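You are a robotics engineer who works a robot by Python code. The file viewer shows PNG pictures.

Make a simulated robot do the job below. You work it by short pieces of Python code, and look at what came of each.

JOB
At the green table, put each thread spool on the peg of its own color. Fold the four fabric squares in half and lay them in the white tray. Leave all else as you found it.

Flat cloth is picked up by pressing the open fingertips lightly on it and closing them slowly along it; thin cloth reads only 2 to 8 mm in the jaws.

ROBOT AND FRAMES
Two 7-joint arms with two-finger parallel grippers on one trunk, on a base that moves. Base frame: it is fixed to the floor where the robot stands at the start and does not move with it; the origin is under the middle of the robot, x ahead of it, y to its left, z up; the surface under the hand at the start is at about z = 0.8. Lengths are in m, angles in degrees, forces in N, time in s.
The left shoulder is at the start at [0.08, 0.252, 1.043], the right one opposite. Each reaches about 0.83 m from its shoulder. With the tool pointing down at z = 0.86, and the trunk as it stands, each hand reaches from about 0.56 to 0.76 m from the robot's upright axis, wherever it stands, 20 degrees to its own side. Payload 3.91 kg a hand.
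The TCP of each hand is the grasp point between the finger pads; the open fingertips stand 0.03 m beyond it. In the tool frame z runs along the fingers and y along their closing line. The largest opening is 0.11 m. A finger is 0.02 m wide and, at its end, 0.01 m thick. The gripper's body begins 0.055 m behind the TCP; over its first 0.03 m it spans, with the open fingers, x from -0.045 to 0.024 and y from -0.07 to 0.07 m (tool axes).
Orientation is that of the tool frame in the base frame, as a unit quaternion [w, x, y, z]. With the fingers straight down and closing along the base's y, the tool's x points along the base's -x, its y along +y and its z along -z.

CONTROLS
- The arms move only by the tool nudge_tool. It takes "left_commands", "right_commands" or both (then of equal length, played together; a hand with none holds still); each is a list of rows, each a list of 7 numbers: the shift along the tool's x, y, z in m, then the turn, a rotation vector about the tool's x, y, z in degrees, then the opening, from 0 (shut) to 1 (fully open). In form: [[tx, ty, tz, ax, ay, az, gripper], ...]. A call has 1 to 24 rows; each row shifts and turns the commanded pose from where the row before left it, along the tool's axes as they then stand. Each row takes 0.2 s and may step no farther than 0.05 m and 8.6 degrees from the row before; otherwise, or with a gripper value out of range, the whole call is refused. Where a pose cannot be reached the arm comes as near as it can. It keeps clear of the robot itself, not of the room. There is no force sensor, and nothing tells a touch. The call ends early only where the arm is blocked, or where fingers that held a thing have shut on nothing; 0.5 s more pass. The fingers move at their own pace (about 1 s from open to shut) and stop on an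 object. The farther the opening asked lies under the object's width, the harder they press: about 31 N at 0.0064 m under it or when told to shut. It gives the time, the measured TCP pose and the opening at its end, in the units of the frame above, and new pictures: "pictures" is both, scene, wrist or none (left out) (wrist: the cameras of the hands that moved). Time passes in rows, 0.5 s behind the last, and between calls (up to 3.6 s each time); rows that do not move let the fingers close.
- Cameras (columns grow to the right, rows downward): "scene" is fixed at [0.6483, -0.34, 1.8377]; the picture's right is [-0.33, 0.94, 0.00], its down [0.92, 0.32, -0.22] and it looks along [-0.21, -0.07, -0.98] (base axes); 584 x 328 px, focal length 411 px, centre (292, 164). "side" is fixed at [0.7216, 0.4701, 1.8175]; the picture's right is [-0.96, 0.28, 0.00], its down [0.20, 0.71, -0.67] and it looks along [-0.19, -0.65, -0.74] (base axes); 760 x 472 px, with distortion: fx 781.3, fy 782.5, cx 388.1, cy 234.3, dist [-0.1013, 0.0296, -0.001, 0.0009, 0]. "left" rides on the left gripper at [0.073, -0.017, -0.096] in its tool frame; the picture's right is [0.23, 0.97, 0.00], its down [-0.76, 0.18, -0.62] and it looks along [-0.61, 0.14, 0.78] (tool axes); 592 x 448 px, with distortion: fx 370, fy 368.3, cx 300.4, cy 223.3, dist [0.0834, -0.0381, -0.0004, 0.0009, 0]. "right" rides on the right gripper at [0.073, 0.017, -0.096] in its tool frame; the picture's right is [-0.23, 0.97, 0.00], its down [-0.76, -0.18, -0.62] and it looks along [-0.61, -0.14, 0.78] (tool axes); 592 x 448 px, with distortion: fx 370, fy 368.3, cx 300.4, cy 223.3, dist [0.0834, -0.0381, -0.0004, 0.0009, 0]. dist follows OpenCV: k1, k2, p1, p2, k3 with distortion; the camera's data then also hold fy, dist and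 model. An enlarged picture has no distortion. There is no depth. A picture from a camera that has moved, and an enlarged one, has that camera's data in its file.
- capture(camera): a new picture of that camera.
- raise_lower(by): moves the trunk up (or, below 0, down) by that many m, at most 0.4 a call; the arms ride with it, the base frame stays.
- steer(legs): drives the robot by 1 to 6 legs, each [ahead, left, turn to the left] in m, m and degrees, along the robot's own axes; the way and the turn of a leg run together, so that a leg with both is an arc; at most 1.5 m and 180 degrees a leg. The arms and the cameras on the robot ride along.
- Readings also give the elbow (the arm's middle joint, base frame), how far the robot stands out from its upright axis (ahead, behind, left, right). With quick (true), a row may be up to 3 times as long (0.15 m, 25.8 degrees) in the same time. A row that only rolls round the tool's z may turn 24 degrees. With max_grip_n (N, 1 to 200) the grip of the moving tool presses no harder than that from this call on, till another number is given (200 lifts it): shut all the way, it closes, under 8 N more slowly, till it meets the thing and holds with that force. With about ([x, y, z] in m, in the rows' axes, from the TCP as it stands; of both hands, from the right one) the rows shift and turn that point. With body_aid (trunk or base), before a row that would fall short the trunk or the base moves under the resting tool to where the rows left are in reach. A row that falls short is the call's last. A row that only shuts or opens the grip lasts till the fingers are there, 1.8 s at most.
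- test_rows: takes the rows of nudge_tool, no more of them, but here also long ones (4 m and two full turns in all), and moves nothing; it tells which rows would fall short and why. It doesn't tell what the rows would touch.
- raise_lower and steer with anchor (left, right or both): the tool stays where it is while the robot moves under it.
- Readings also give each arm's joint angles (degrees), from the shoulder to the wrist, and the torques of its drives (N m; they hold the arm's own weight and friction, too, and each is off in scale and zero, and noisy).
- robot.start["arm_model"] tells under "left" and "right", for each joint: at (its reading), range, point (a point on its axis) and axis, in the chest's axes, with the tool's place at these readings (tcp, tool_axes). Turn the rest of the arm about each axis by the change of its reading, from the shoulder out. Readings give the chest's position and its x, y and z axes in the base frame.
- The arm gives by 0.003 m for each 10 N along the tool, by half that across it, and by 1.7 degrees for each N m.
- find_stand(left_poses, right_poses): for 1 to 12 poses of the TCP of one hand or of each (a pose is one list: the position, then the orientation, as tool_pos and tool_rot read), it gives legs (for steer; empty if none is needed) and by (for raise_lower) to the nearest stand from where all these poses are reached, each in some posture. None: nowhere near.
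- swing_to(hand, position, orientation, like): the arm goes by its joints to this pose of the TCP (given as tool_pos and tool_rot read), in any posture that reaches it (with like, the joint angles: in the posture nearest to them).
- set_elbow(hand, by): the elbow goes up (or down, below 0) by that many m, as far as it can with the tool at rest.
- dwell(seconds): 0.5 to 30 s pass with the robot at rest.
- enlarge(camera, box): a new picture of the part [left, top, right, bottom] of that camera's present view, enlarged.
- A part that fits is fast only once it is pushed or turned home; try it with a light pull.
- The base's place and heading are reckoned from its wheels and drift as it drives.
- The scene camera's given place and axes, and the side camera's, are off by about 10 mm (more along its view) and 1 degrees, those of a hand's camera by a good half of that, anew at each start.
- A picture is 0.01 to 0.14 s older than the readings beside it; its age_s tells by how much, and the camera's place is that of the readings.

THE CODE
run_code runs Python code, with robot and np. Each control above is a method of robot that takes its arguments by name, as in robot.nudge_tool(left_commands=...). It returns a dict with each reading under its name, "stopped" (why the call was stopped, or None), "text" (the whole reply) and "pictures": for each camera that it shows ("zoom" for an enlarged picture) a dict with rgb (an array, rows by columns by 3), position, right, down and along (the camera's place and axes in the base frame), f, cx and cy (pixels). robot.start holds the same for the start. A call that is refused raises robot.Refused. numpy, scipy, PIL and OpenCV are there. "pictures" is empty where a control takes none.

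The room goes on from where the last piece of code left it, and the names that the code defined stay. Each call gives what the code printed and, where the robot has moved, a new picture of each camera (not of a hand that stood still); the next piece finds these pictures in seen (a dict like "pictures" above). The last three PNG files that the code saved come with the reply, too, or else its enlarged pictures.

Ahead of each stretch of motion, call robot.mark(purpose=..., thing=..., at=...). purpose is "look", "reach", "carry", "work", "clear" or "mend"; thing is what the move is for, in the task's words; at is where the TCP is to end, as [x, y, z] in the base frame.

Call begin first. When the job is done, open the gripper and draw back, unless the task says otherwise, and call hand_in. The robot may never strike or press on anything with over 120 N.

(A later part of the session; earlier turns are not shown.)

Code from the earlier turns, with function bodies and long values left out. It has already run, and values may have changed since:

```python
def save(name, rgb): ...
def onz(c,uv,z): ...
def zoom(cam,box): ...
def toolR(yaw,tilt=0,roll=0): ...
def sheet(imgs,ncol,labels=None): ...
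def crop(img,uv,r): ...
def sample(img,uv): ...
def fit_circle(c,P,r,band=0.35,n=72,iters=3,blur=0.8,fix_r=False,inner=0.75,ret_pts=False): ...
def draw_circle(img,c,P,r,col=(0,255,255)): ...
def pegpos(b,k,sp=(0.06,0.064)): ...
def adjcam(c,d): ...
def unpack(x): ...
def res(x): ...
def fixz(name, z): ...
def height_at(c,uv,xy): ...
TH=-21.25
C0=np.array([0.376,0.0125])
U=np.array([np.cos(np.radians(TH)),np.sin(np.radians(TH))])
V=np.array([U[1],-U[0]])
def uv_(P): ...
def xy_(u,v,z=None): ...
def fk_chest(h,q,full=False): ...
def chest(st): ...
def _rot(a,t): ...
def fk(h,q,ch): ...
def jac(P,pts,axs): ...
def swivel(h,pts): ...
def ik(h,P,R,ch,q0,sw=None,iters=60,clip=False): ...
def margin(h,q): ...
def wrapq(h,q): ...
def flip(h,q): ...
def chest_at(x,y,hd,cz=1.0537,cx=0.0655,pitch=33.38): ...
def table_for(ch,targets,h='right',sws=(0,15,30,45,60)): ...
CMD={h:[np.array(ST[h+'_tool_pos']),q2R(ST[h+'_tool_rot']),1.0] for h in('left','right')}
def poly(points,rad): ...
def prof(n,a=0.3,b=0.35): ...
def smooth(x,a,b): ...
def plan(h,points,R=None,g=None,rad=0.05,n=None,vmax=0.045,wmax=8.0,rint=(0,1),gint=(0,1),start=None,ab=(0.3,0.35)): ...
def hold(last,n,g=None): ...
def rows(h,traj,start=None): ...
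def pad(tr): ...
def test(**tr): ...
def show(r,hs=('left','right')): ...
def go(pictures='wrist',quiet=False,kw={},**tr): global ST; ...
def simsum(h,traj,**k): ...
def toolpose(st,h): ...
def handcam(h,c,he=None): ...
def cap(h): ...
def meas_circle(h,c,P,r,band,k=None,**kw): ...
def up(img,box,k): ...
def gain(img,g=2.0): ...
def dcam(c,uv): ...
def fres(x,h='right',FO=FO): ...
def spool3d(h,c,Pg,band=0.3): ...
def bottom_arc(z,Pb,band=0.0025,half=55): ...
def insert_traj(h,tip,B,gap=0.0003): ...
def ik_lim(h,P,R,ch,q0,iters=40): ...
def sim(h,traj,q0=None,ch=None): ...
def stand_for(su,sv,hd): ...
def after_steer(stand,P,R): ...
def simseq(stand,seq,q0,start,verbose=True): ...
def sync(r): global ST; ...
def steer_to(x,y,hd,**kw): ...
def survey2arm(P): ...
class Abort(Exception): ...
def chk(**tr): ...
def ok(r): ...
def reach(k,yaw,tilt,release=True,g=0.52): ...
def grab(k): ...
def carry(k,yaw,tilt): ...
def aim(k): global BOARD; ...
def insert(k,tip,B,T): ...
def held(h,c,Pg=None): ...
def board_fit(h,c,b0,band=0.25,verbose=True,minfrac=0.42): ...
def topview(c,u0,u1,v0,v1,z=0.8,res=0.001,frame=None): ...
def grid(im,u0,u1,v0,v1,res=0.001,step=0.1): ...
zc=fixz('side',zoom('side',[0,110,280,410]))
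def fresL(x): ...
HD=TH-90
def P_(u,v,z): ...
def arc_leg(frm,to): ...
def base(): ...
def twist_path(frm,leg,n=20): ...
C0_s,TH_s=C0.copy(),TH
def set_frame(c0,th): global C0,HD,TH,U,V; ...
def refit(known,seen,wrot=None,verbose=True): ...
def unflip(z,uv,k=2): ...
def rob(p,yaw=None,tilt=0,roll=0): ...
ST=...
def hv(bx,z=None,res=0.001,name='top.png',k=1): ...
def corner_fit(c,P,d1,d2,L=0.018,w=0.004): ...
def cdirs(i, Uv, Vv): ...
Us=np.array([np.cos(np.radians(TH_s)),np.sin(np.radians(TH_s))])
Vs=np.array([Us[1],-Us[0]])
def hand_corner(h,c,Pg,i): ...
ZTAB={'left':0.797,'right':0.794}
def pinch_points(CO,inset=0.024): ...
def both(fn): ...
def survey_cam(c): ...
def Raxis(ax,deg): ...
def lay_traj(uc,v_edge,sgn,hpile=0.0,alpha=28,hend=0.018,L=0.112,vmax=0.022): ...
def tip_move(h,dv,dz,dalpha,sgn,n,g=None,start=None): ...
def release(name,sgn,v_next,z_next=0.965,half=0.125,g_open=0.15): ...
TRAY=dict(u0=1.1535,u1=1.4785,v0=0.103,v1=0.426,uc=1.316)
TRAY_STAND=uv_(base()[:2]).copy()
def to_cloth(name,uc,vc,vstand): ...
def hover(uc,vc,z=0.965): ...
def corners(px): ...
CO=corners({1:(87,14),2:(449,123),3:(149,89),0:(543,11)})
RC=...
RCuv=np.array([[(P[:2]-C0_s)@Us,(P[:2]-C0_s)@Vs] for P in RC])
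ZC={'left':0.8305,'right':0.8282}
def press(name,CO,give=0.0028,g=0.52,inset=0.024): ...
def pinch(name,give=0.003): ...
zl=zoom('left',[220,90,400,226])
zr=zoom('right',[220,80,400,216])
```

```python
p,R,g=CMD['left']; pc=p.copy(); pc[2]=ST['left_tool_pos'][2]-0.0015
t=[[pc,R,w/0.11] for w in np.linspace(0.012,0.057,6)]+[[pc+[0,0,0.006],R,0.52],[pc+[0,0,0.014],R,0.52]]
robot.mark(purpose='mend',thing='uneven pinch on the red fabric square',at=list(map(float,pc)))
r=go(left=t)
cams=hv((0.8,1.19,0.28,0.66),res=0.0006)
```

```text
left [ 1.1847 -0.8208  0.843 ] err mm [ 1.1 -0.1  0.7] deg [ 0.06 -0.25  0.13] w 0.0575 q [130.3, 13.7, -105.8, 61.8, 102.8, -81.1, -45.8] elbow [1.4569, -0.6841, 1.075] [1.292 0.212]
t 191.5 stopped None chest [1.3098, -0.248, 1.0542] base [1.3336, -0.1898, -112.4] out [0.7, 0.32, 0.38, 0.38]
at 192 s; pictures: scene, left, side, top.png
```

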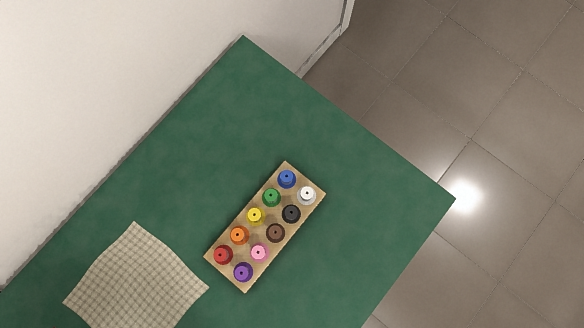

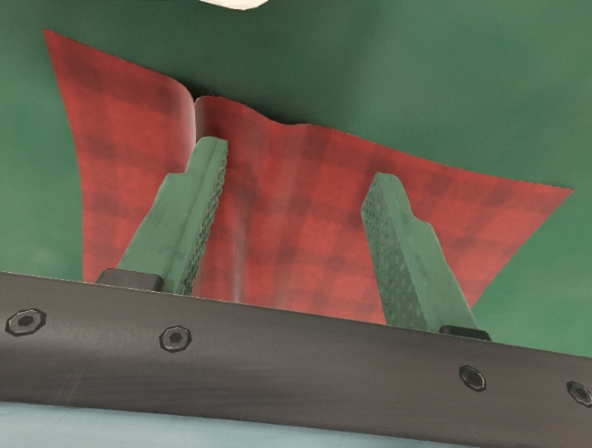

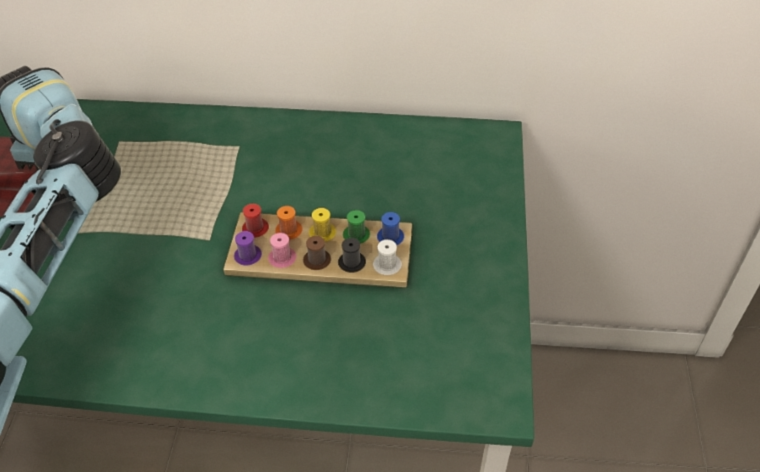

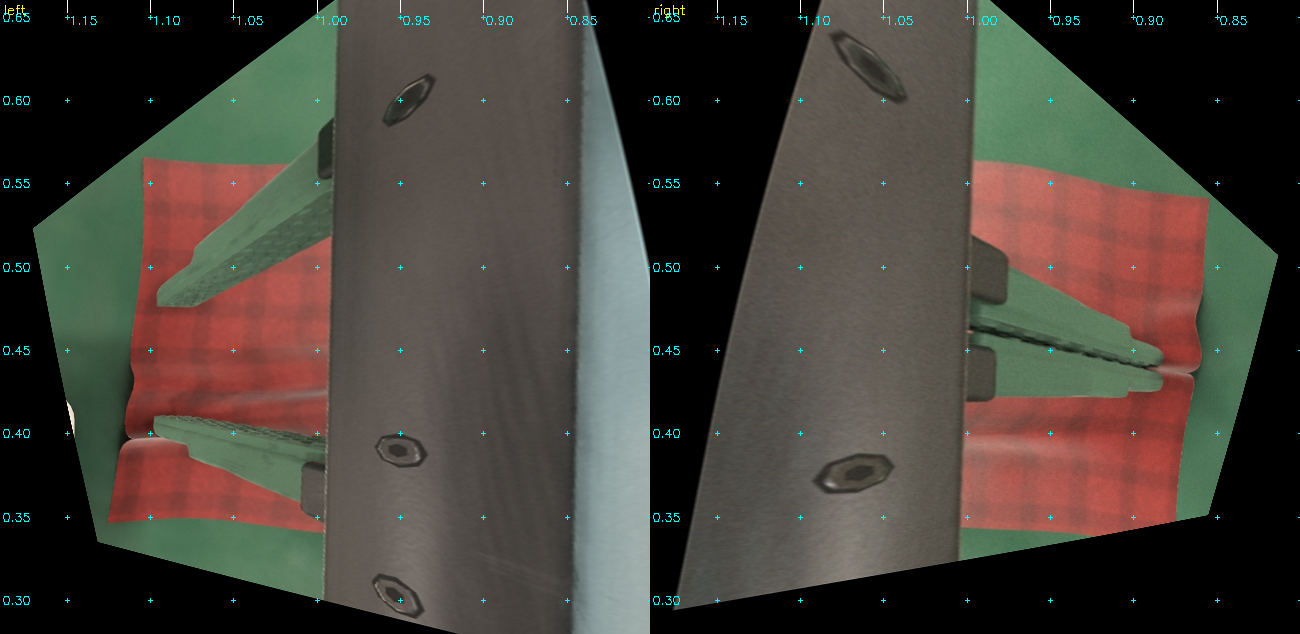

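```python
cl=cap('left'); Pf,_=hand_corner('left',cl,onz(handcam('left',cl),(574,188),0.798),2); print(uv_(Pf))
vmid=uv_(Pf)[1]-0.126+0.003
R=CMD['left'][1]; P=P_(1.083,vmid,ZC['left'])
g=0.046/0.11
t=[[P+[0,0,0.008],R,g],[P+[0,0,0.002],R,g],[P+[0,0,-0.003],R,g],[P+[0,0,-0.006],R,g]]
t+=[[P+[0,0,-0.006],R,w/0.11] for w in list(np.linspace(0.040,0.013,6))+[0,0]]
r=go(left=t); CMD['left'][2]=0.0; print(r['left_joint torques'])
zl=zoom('left',[220,90,400,226]); save('a.png',gain(zl['rgb'],1.3))
cams=hv((0.8,1.19,0.28,0.66),res=0.0006)
```

```text
[1.1047 0.5652]
left [ 1.176  -0.8127  0.8299] err mm [1.2 1.7 5.4] deg [0.14 0.09 0.13] w 0.0033 q [129.4, 12.5, -106.8, 61.9, 102.9, -79.4, -44.7] elbow [1.4501, -0.6819, 1.0701] [1.285 0.213]
t 199.2 stopped None chest [1.3101, -0.2472, 1.0544] base [1.3336, -0.1898, -112.4] out [0.69, 0.32, 0.37, 0.38]
[17.35, 0.31, 4.47, -2.29, -0.88, 1.04, 0.04]
at 199 s; pictures: scene, left, side, a.png, top.png
```

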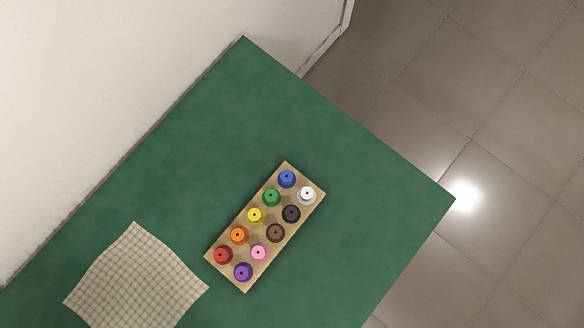

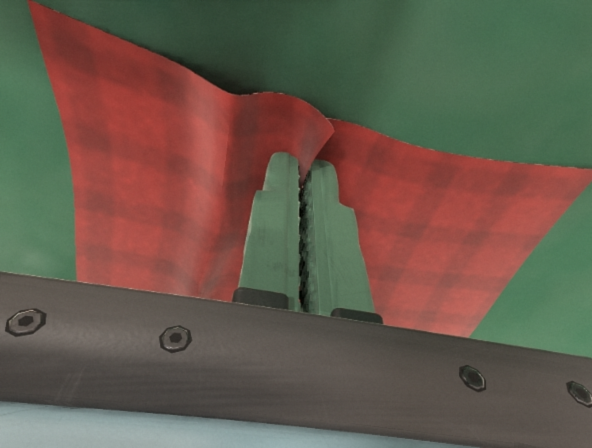

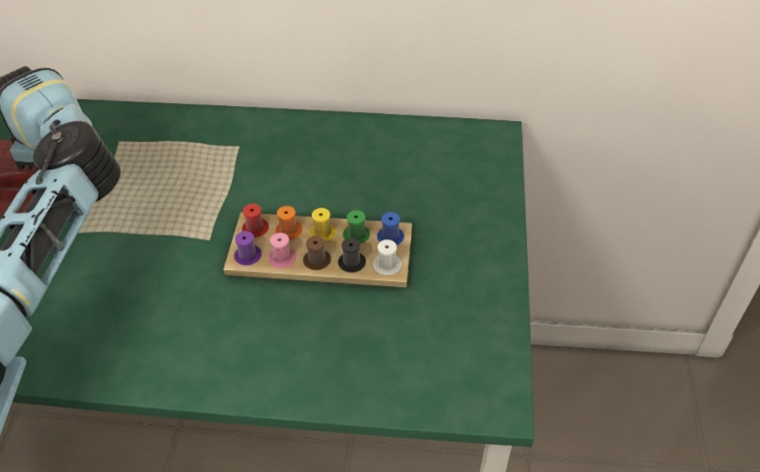

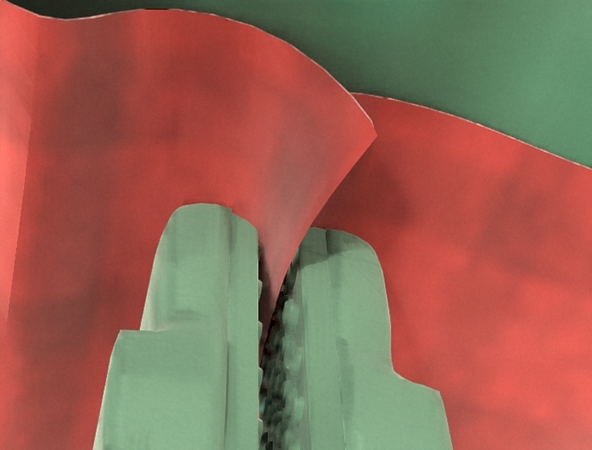

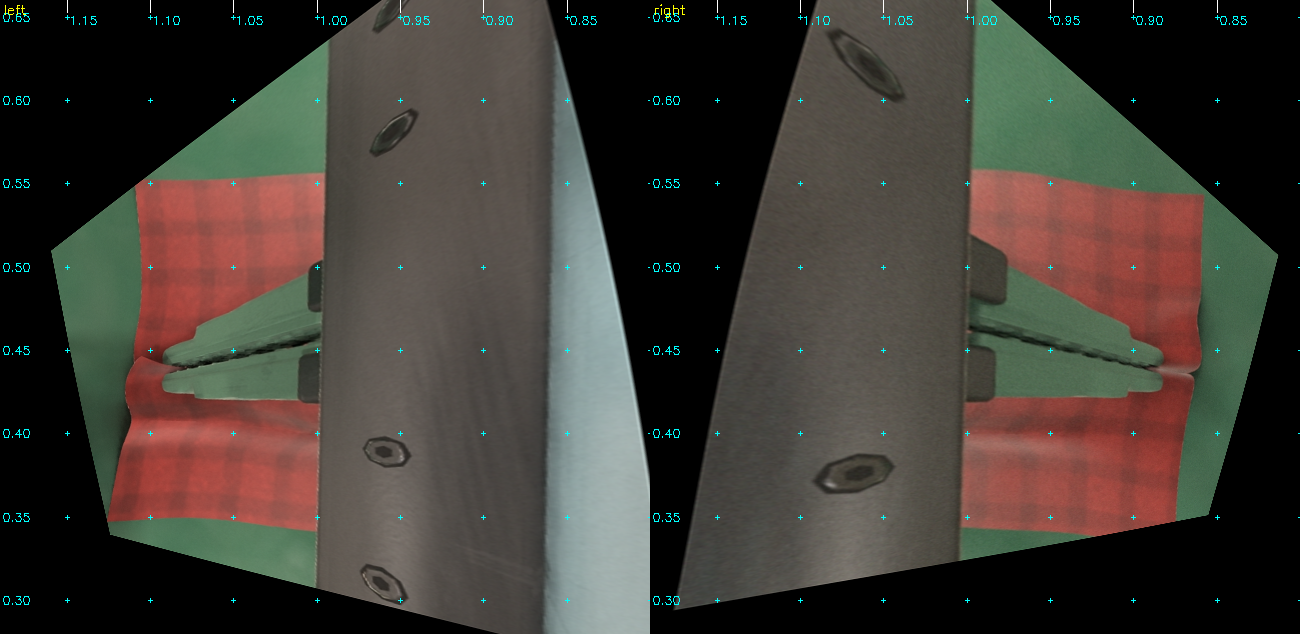

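```python
def tipof(c): return c[0]+0.03*c[1][:,2]
def lean(h,alpha,sgn):
    sR=1 if (Raxis(U,10)@[0,0,-1])[:2]@(sgn*V)<0 else -1
    return Raxis(U,sR*alpha)@toolR(TH-180 if h=='left' else TH)
def tip_plan(h,pts,R,n,**k):
    t=plan(h,pts,R=R,start=[tipof(CMD[h]),CMD[h][1],CMD[h][2]],n=n,**k); return [[P-0.03*R_[:,2],R_,g] for P,R_,g in t]
def lift(name,v_end,alpha,sgn,height=0.178):
    for h in('left','right'): CMD[h][2]=0.0
    a,b=tipof(CMD['left']),tipof(CMD['right']); sep=np.linalg.norm((a-b)[:2]); uc=uv_((a+b)/2)[0]
    def f(h,n):
        s=1 if h=='left' else -1; p=tipof(CMD[h]); pe=P_(uc+s*sep/2,v_end,ZTAB[h]+height)
        return tip_plan(h,[[p[0],p[1],ZTAB[h]+0.15],pe],lean(h,alpha,sgn),n,rad=[(0.05,0.06)],rint=(0.45,1),vmax=0.025,ab=(0.3,0.35))
    tr=both(f)
    for h in tr: simsum(h,tr[h])
    chk(**tr); robot.mark(purpose='work',thing='fold the %s fabric square in half by lifting its midline'%name,at=list(map(float,tr['right'][-1][0])))
    return go(**tr)
r=lift('red',uv_(base()[:2])[1]+0.736,25,-1)
zl=zoom('left',[180,0,440,197]); zr=zoom('right',[180,0,440,197]); save('a.png',sheet([gain(z['rgb'],1.3) for z in (zl,zr)],2))
save('b.png',zoom('side',[0,60,150,160])['rgb'])
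```

```text
left 13 rows ok True min margin 26 max elbow v 0.212 min elbow z 1.069 end [ 143.    9. -104.   52.   95.  -74.  -47.] [ 1.435 -0.661  1.146]
right 13 rows ok True min margin 26 max elbow v 0.215 min elbow z 1.068 end [ 142.   11. -103.   54.   93.  -75.  -46.] [ 0.92  -0.447  1.143]
left [ 1.1418 -0.8942  1.0025] err mm [ 0.6 -0.3  0.3] deg [ 0.23 -0.1  -0.18] w 0.0018 q [142.1, 9.3, -102.8, 52.5, 93.8, -75.2, -47.1] elbow [1.4371, -0.6631, 1.1438] [1.265 0.2  ]
right [ 0.9648 -0.8189  0.9994] err mm [ 1.3 -0.3  0.2] deg [-0.11 -0.09  0.08] w 0.0021 q [142.2, 10.7, -103.1, 54.7, 93.2, -74.9, -45.4] elbow [0.9177, -0.447, 1.1438] [0.703 0.204]
t 202.2 stopped None chest [1.3094, -0.2483, 1.0544] base [1.3336, -0.1898, -112.4] out [0.75, 0.32, 0.35, 0.36]
at 203 s; pictures: scene, right, left, side, a.png, b.png
```

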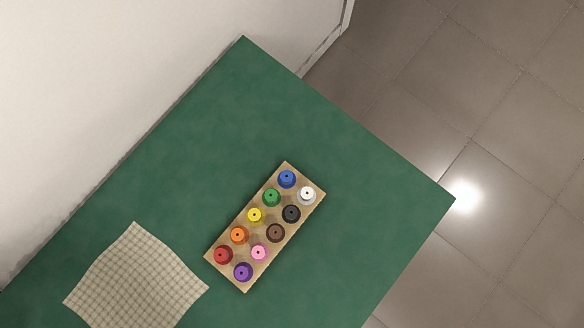

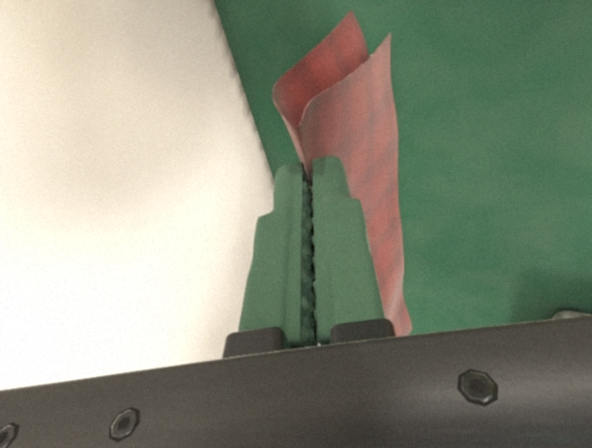

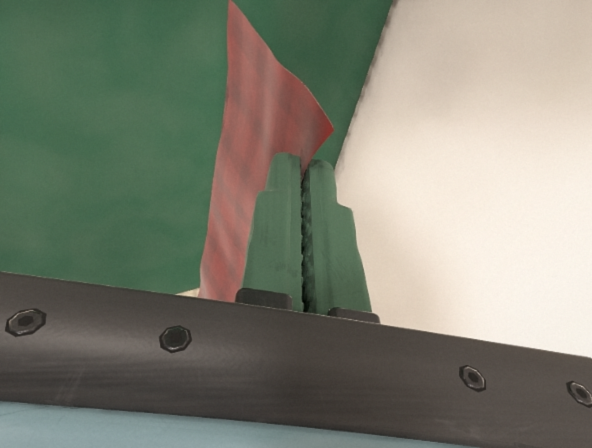

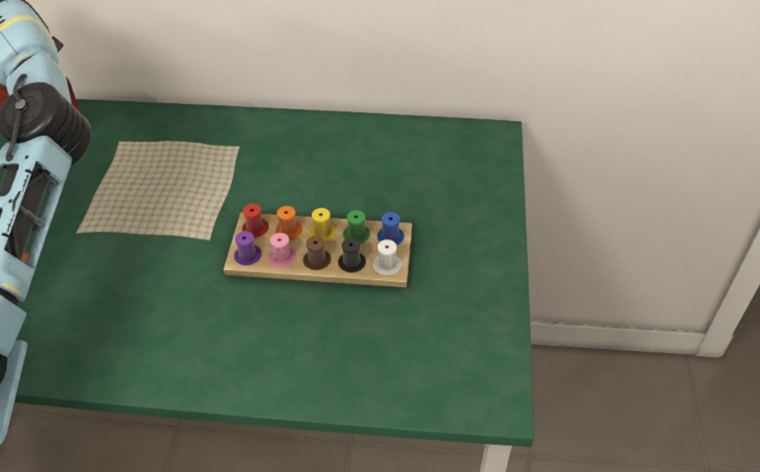

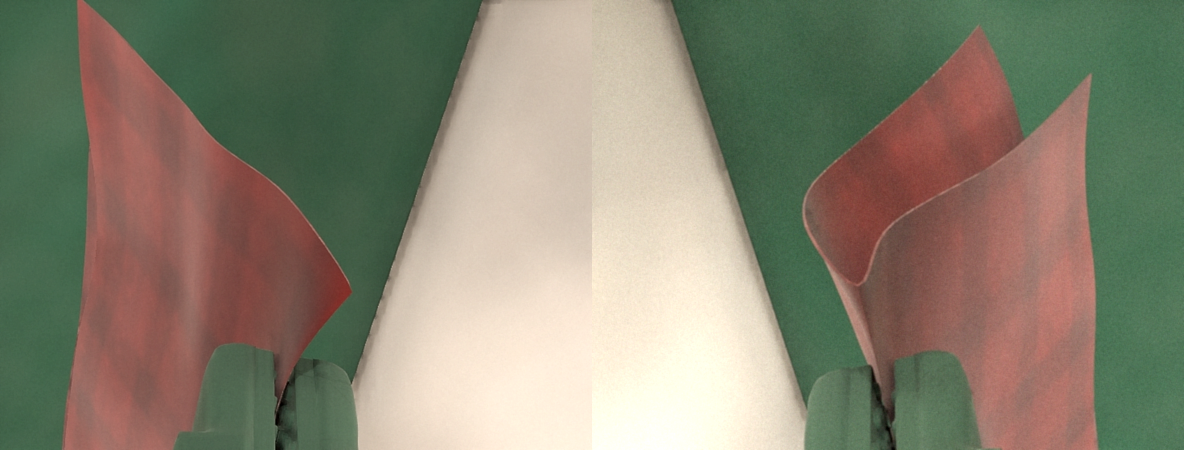

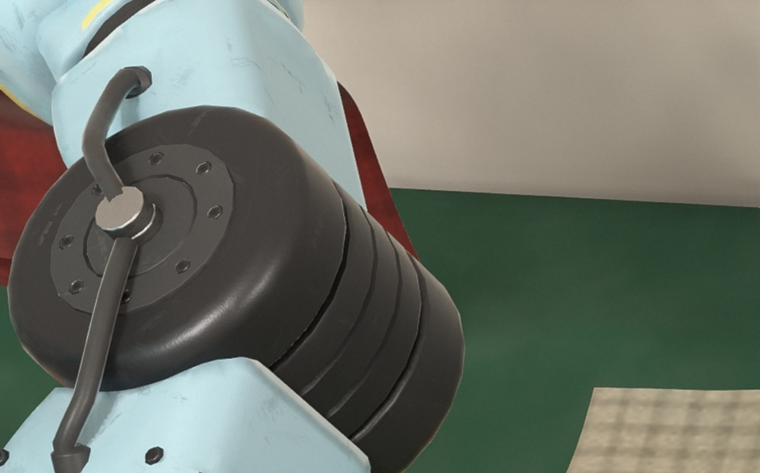

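```python
def to_tray(name,vstand,vfinal):
    mid=uv_((tipof(CMD['left'])+tipof(CMD['right']))/2); rb=uv_(base()[:2])
    stn=[*xy_(rb[0]+TRAY['uc']-mid[0],vstand),base()[2]]
    robot.mark(purpose='carry',thing='folded %s fabric square to the white tray'%name,at=list(map(float,P_(TRAY['uc']-0.1,vfinal,0.84))))
    r=robot.steer(legs=[arc_leg(base(),stn)]); sync(r); ok(r); print('stand',uv_(base()[:2]),base()[2]-HD,'tips',uv_(tipof(CMD['left'])),uv_(tipof(CMD['right'])),r['left_width'],r['right_width'])
to_tray('red',-0.275,0.29)
ZRIM={'left':0.833,'right':0.829}
def hv(bx,z=None,dz=0,res=0.001,name='top.png'):
    ims=[]; out={}
    for h in('left','right'):
        c=handcam(h,cap(h)); out[h]=c; ims.append(grid(topview(c,*bx,z=(ZTAB[h]+dz) if z is None else z,res=res),*bx,res=res,step=0.05))
    save(name,sheet(ims,2,['left','right'])); return out
cams=hv((1.1,1.53,0.15,0.6),dz=0.0355,res=0.0007)
```

```text
stand [ 1.3119 -0.2774] 1.172687386831413 tips [1.4216 0.4582] [1.2286 0.4611] 0.0018 0.0021
at 206 s; pictures: scene, right, left, side, top.png
```

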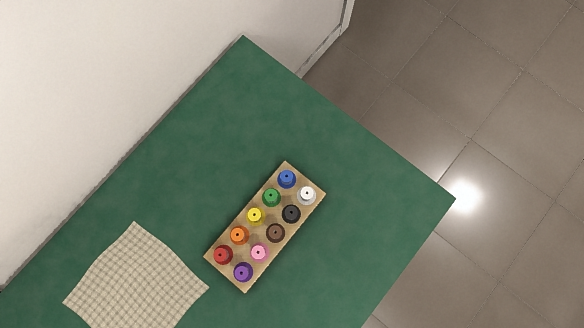

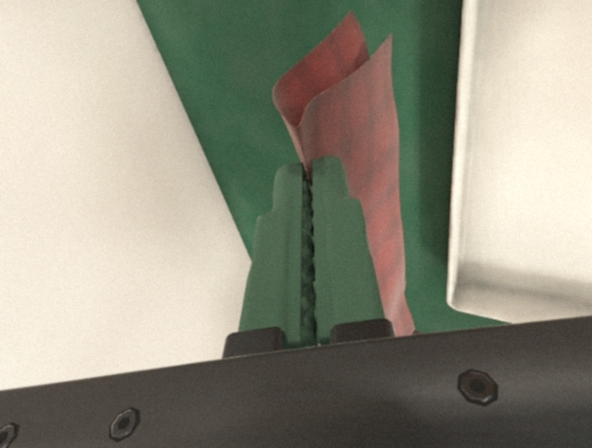

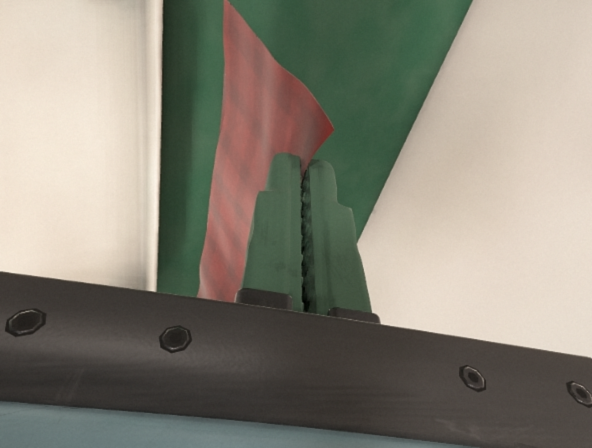

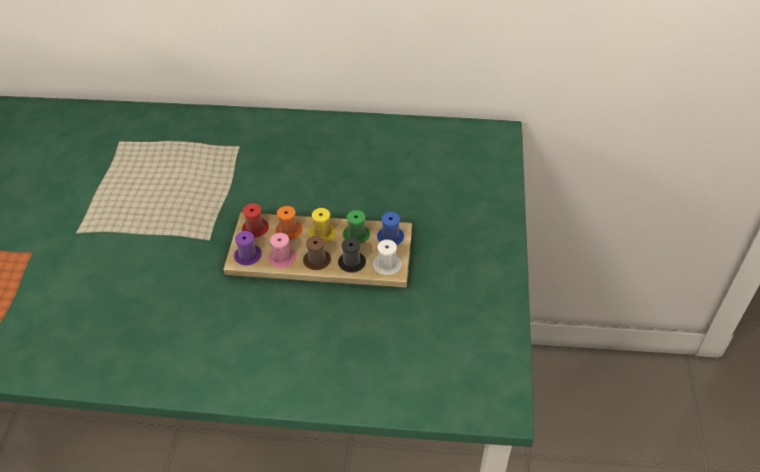

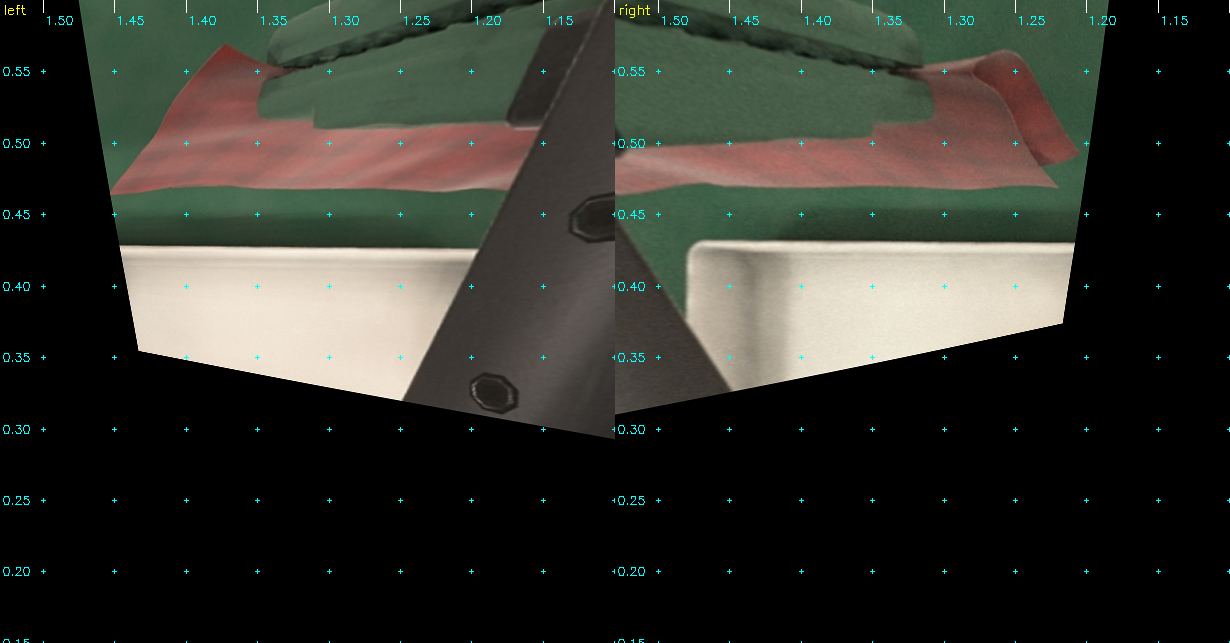

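```python
def lay_rim(uc,v_wall,sgn,hpile=0.0,alpha=45,s_end=0.132,hend=0.013,vmax=0.02):
    sep=np.linalg.norm((tipof(CMD['left'])-tipof(CMD['right']))[:2])
    way=[(-0.032,0.122),(0.0,0.108),(0.04,0.088),(0.075,0.062+0.4*hpile),(0.105,0.036+0.8*hpile),(s_end,hend+hpile)]
    def f(h,n):
        s=1 if h=='left' else -1
        pts=[P_(uc+s*sep/2,v_wall+sgn*a,ZTAB[h]+0.005+b) for a,b in way]
        return tip_plan(h,pts,lean(h,alpha,sgn),n,rad=0.018,rint=(0.3,1),vmax=vmax,ab=(0.2,0.3))
    tr=both(f)
    for h in tr: simsum(h,tr[h])
    chk(**tr); return tr
tr=lay_rim(1.314,0.424,-1)
r=go(**tr); print(r['left_joint torques'],r['right_joint torques'])
cams=hv((1.1,1.53,0.15,0.5),dz=0.009,res=0.0007)
```

```text
left 16 rows ok True min margin 25 max elbow v 0.119 min elbow z 1.109 end [ 138.   24. -120.  119.   43.  -71.   19.] [ 1.861 -0.737  1.109]
right 16 rows ok True min margin 23 max elbow v 0.129 min elbow z 1.103 end [ 137.   27. -120.  121.   42.  -73.   20.] [ 1.172 -0.458  1.103]
left [ 1.5433 -0.7841  0.8368] err mm [0.  0.4 0.6] deg [ 0.4   0.   -0.03] w 0.0018 q [137.1, 24.6, -118.2, 118.4, 43.1, -71.6, 18.0] elbow [1.8642, -0.738, 1.104] [1.688 0.103]
right [ 1.3663 -0.7088  0.8338] err mm [0.8 0.3 0.6] deg [ 0.2  -0.22 -0.06] w 0.0021 q [136.8, 27.3, -118.8, 120.7, 42.0, -73.4, 19.7] elbow [1.1703, -0.4571, 1.1009] [0.939 0.115]
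t 210.0 stopped None chest [1.6428, -0.3013, 1.0542] base [1.6667, -0.2413, -111.7] out [0.58, 0.32, 0.44, 0.45]
[16.74, -1.53, 7.46, -0.98, -0.49, 0.0, 0.01] [17.63, -0.59, 5.88, -1.84, -0.38, -0.29, 0.04]
at 210 s; pictures: scene, right, left, side, top.png
```

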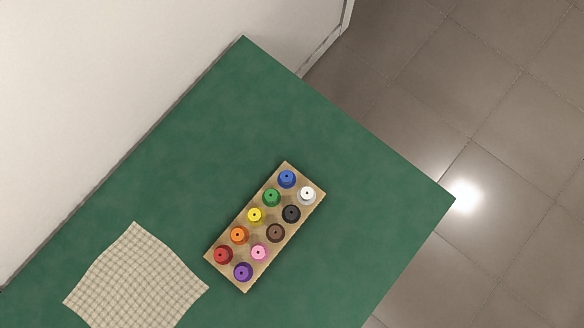

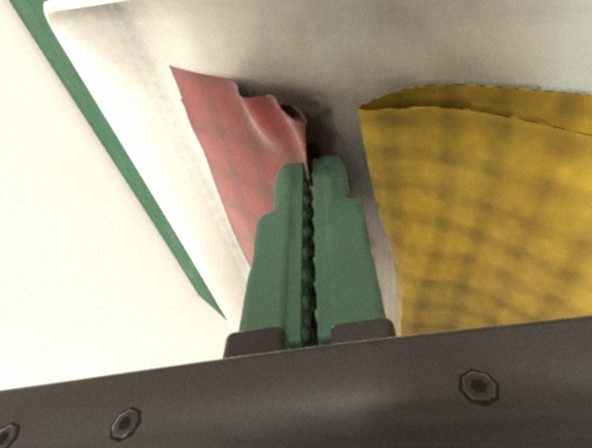

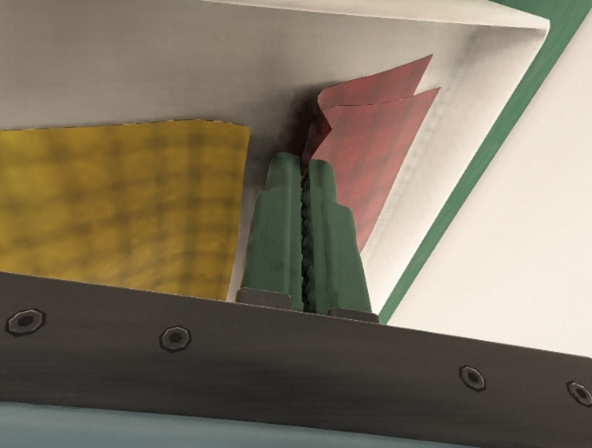

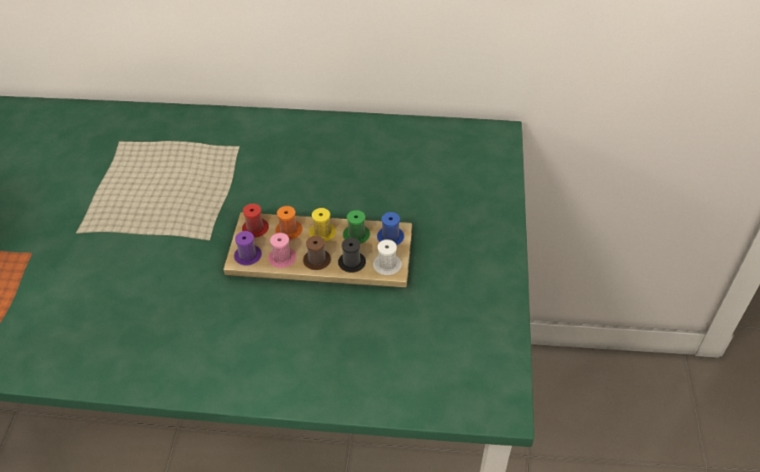

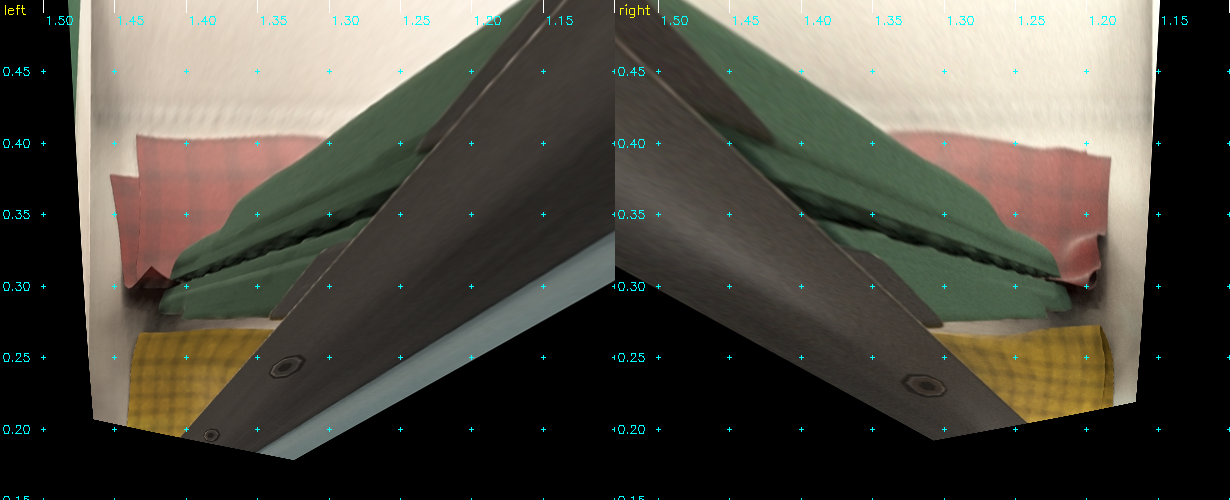

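```python
zl=zoom('left',[270,40,470,190]); zr=zoom('right',[150,50,350,200]); save('a.png',sheet([gain(z['rgb'],1.2) for z in (zl,zr)],2))
r=release('red',-1,0.33)
cams=hv((1.1,1.53,0.08,0.48),dz=0.009,res=0.0007)
```

```text
left 15 rows ok True min margin 21 max elbow v 0.105 min elbow z 1.103 end [ 143.   18. -104.   70.  110.  -90.  -42.] [ 1.828 -0.725  1.146]
right 15 rows ok True min margin 19 max elbow v 0.115 min elbow z 1.100 end [ 144.   22. -104.   74.  110.  -90.  -39.] [ 1.199 -0.467  1.147]
left [ 1.5469 -0.8502  0.9652] err mm [ 0.5 -0.1  0.2] deg [ 0.34 -0.07  0.02] w 0.0578 q [143.0, 18.2, -103.9, 69.9, 110.4, -89.7, -42.0] elbow [1.8281, -0.725, 1.1471] [1.65  0.105]
right [ 1.317  -0.7524  0.9655] err mm [0.8 0.2 0.5] deg [ 0.31 -0.18 -0.1 ] w 0.0576 q [143.3, 22.1, -103.6, 73.6, 109.6, -90.1, -39.3] elbow [1.1991, -0.4691, 1.1462] [0.971 0.115]
t 213.8 stopped None chest [1.6428, -0.3012, 1.0552] base [1.6667, -0.2413, -111.7] out [0.67, 0.32, 0.4, 0.43]
at 214 s; pictures: scene, right, left, side, a.png, top.png
```

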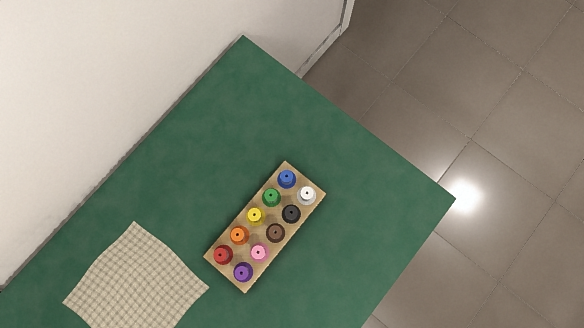

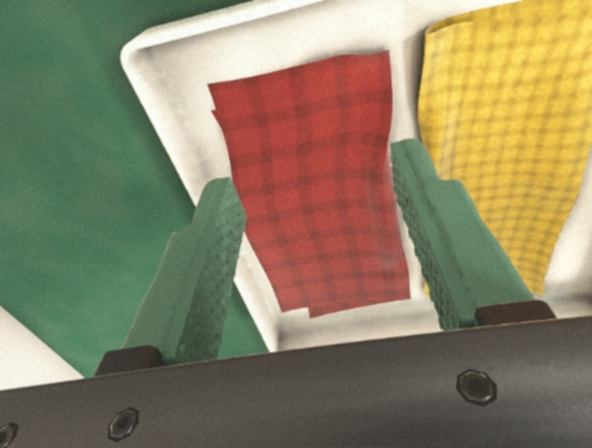

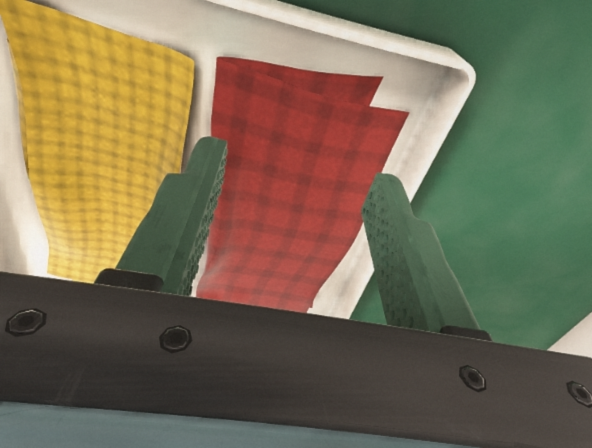

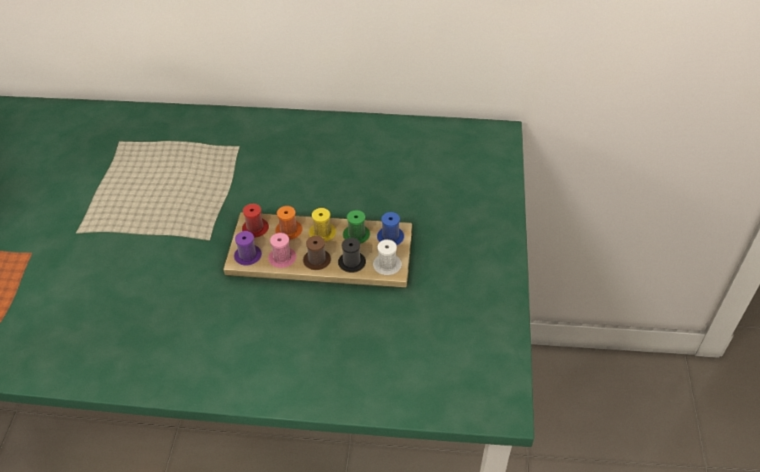

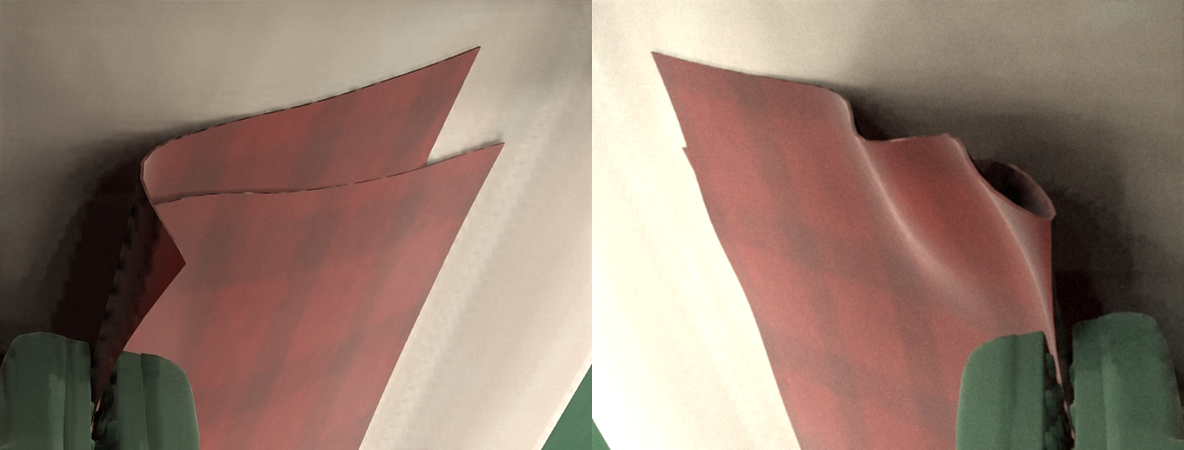

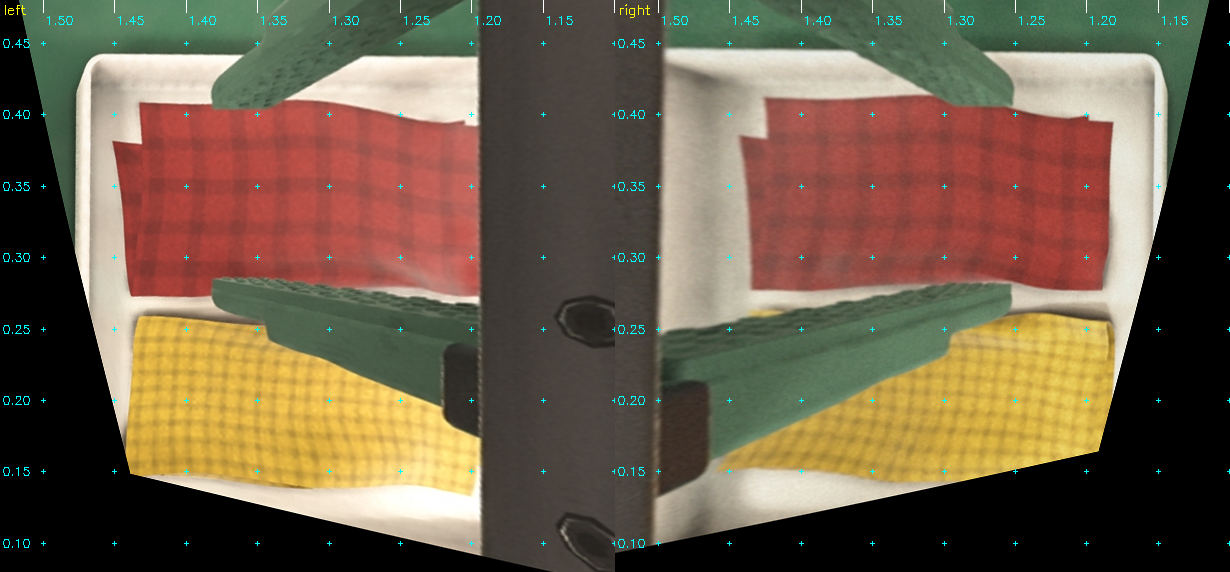

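```python
to_cloth('cream',0.690,0.445,-0.203)
cams=hv((0.5,0.89,0.27,0.65),res=0.0006)
```

```text
stand [ 0.7063 -0.2006] 0.4726873868314101
at 220 s; pictures: scene, right, left, side, top.png
```

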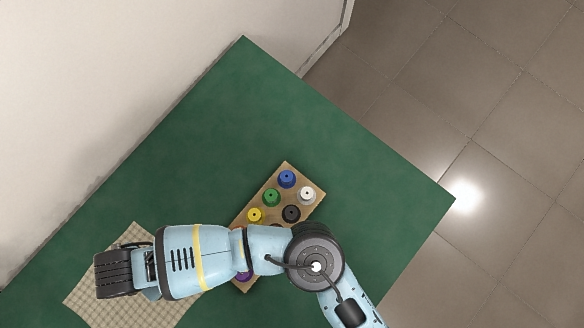

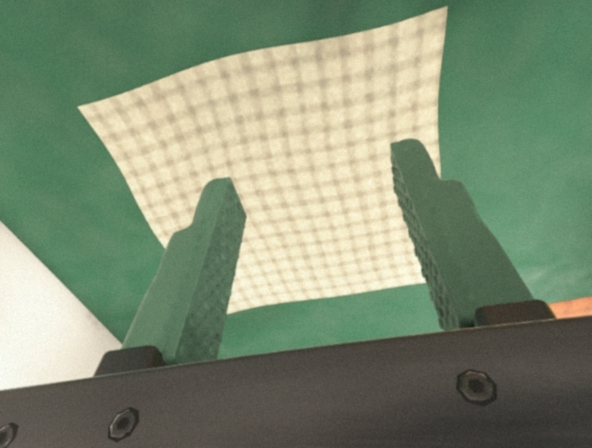

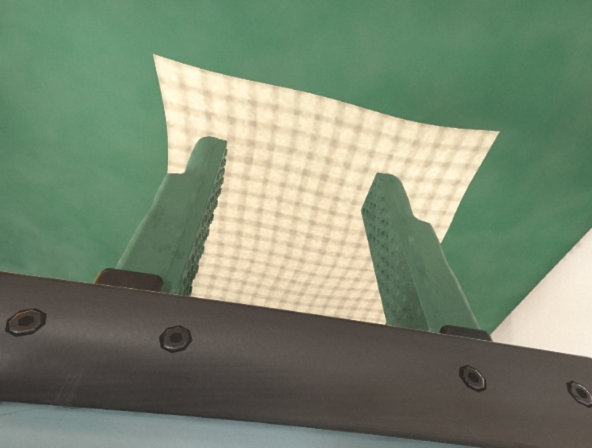

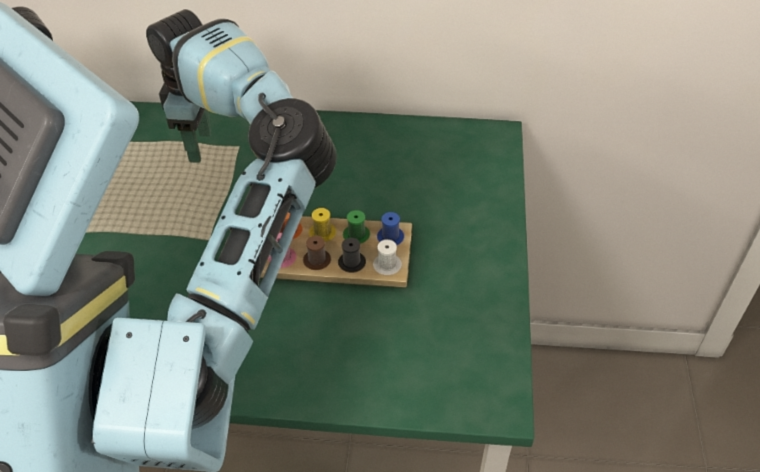

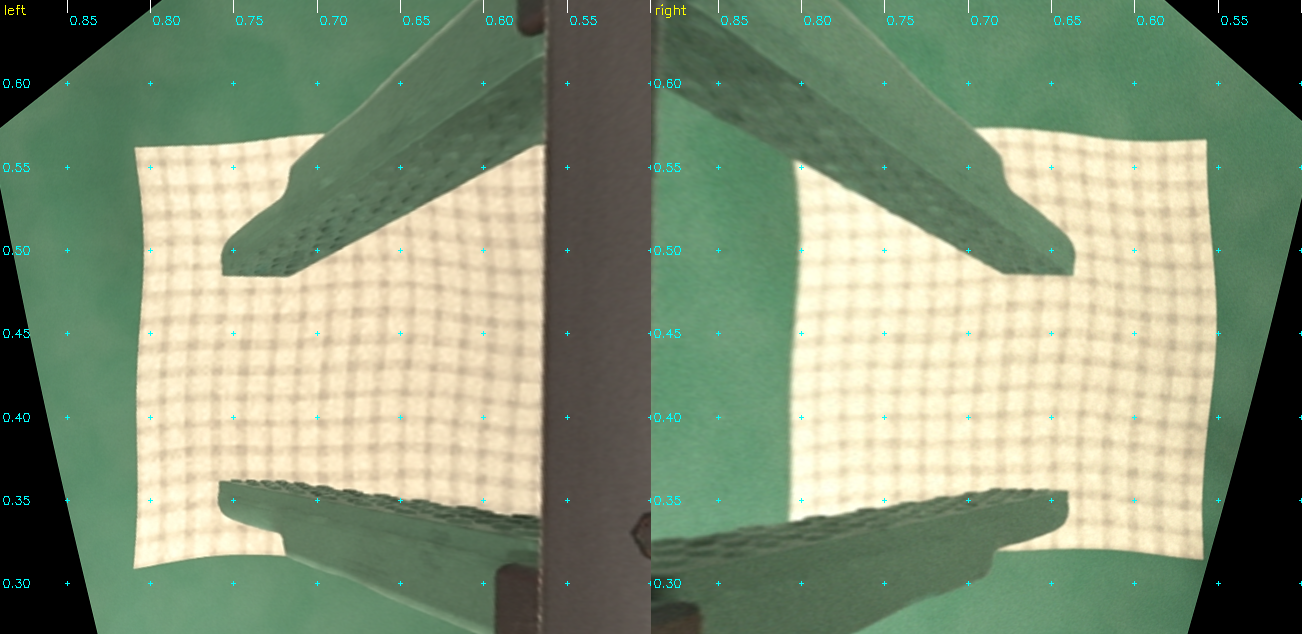

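```python
CO=corners({1:(153,54),2:(499,131),3:(78,106),0:(448,6)})
def press_at(name,PP,give=0.0035,g=0.52):
    e=(PP['left']-PP['right']); yaw=np.degrees(np.arctan2(e[1],e[0])); yaw=0.5*(yaw+TH); RP={'left':toolR(yaw-180),'right':toolR(yaw)}
    tr=both(lambda h,n:plan(h,[[*PP[h],ZC[h]+0.06],[*PP[h],ZC[h]+0.004]],R=RP[h],g=g,rad=0.04,rint=(0,0.7),gint=(0,0.6),n=n,vmax=0.035,ab=(0.3,0.4)))
    for h in tr:
        tr[h]+=[[np.r_[PP[h],ZC[h]+d],RP[h],g] for d in (0.0,-give)]; simsum(h,tr[h])
    chk(**tr); robot.mark(purpose='reach',thing=name+' fabric square',at=list(map(float,tr['right'][-1][0])))
    r=go(**tr); ok(r); print(r['left_joint torques'],r['right_joint torques'])
ZC={'left':0.8301,'right':0.8267}
ml=uv_((CO[1]+CO[2])/2); mr=uv_((CO[0]+CO[3])/2); print(ml,mr)
press_at('cream',{'left':xy_(0.7805,ml[1]+0.001+0.009),'right':xy_(0.578,mr[1]+0.002)})
pinch('cream',give=0.0035)
zl=zoom('left',[220,90,400,226]); zr=zoom('right',[220,80,400,216]); save('a.png',sheet([z['rgb'] for z in (zl,zr)],2))
cams=hv((0.5,0.89,0.27,0.65),res=0.0006)
print(uv_(ST['left_tool_pos']),uv_(ST['right_tool_pos']))
```

```text
{0: [0.5587, 0.3144], 1: [0.8104, 0.3094], 2: [0.8098, 0.5614], 3: [0.5569, 0.5657]} edges 0.252 0.2513
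[0.8101 0.4354] [0.5578 0.44  ]
left 8 rows ok True min margin 26 max elbow v 0.211 min elbow z 1.068 end [ 129.    8. -108.   56.  105.  -79.  -45.] [ 1.165 -0.559  1.068]
right 8 rows ok True min margin 26 max elbow v 0.208 min elbow z 1.070 end [ 130.   17. -108.   64.  103.  -78.  -44.] [ 0.623 -0.327  1.07 ]
left [ 0.8958 -0.6994  0.8301] err mm [ 0.7 -0.   3.5] deg [ 0.09 -0.14  0.13] w 0.0578 q [129.3, 7.4, -108.4, 55.0, 105.2, -79.4, -45.6] elbow [1.1641, -0.5581, 1.0691] [0.973 0.21 ]
right [ 0.7109 -0.6176  0.8265] err mm [ 0.9 -0.4  3.3] deg [-0.22  0.05  0.02] w 0.0576 q [129.5, 16.9, -107.5, 63.7, 102.3, -78.6, -44.3] elbow [0.6241, -0.327, 1.0702] [0.386 0.208]
t 221.4 stopped None chest [1.0522, -0.1326, 1.055] base [1.0792, -0.0756, -112.5] out [0.7, 0.32, 0.34, 0.4]
[18.44, -0.72, 5.2, -1.46, -0.08, -0.03, 0.06] [19.39, -0.88, 3.84, -2.67, 0.14, 0.02, 0.0]
left [ 0.896  -0.6986  0.8298] err mm [0.9 0.8 3.2] deg [ 0.09 -0.14 -0.32] w 0.0021 q [129.2, 7.6, -108.2, 55.4, 104.9, -79.4, -45.8] elbow [1.1651, -0.5591, 1.0689] [0.974 0.211]
right [ 0.7106 -0.6178  0.8263] err mm [ 0.6 -0.6  3.3] deg [-0.11  0.02 -0.32] w 0.0023 q [129.3, 16.9, -107.3, 63.6, 102.2, -78.8, -44.2] elbow [0.624, -0.3268, 1.069] [0.386 0.208]
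t 229.8 stopped None chest [1.0522, -0.1326, 1.0548] base [1.0793, -0.0756, -112.5] out [0.7, 0.32, 0.34, 0.4]
[19.35, 0.35, 4.52, -2.22, -0.4, 0.3, 0.02] [20.34, -0.62, 3.96, -2.39, 0.24, -0.01, 0.06]
[0.7811 0.4443] [0.5788 0.4423]
at 230 s; pictures: scene, right, left, side, a.png, top.png
```

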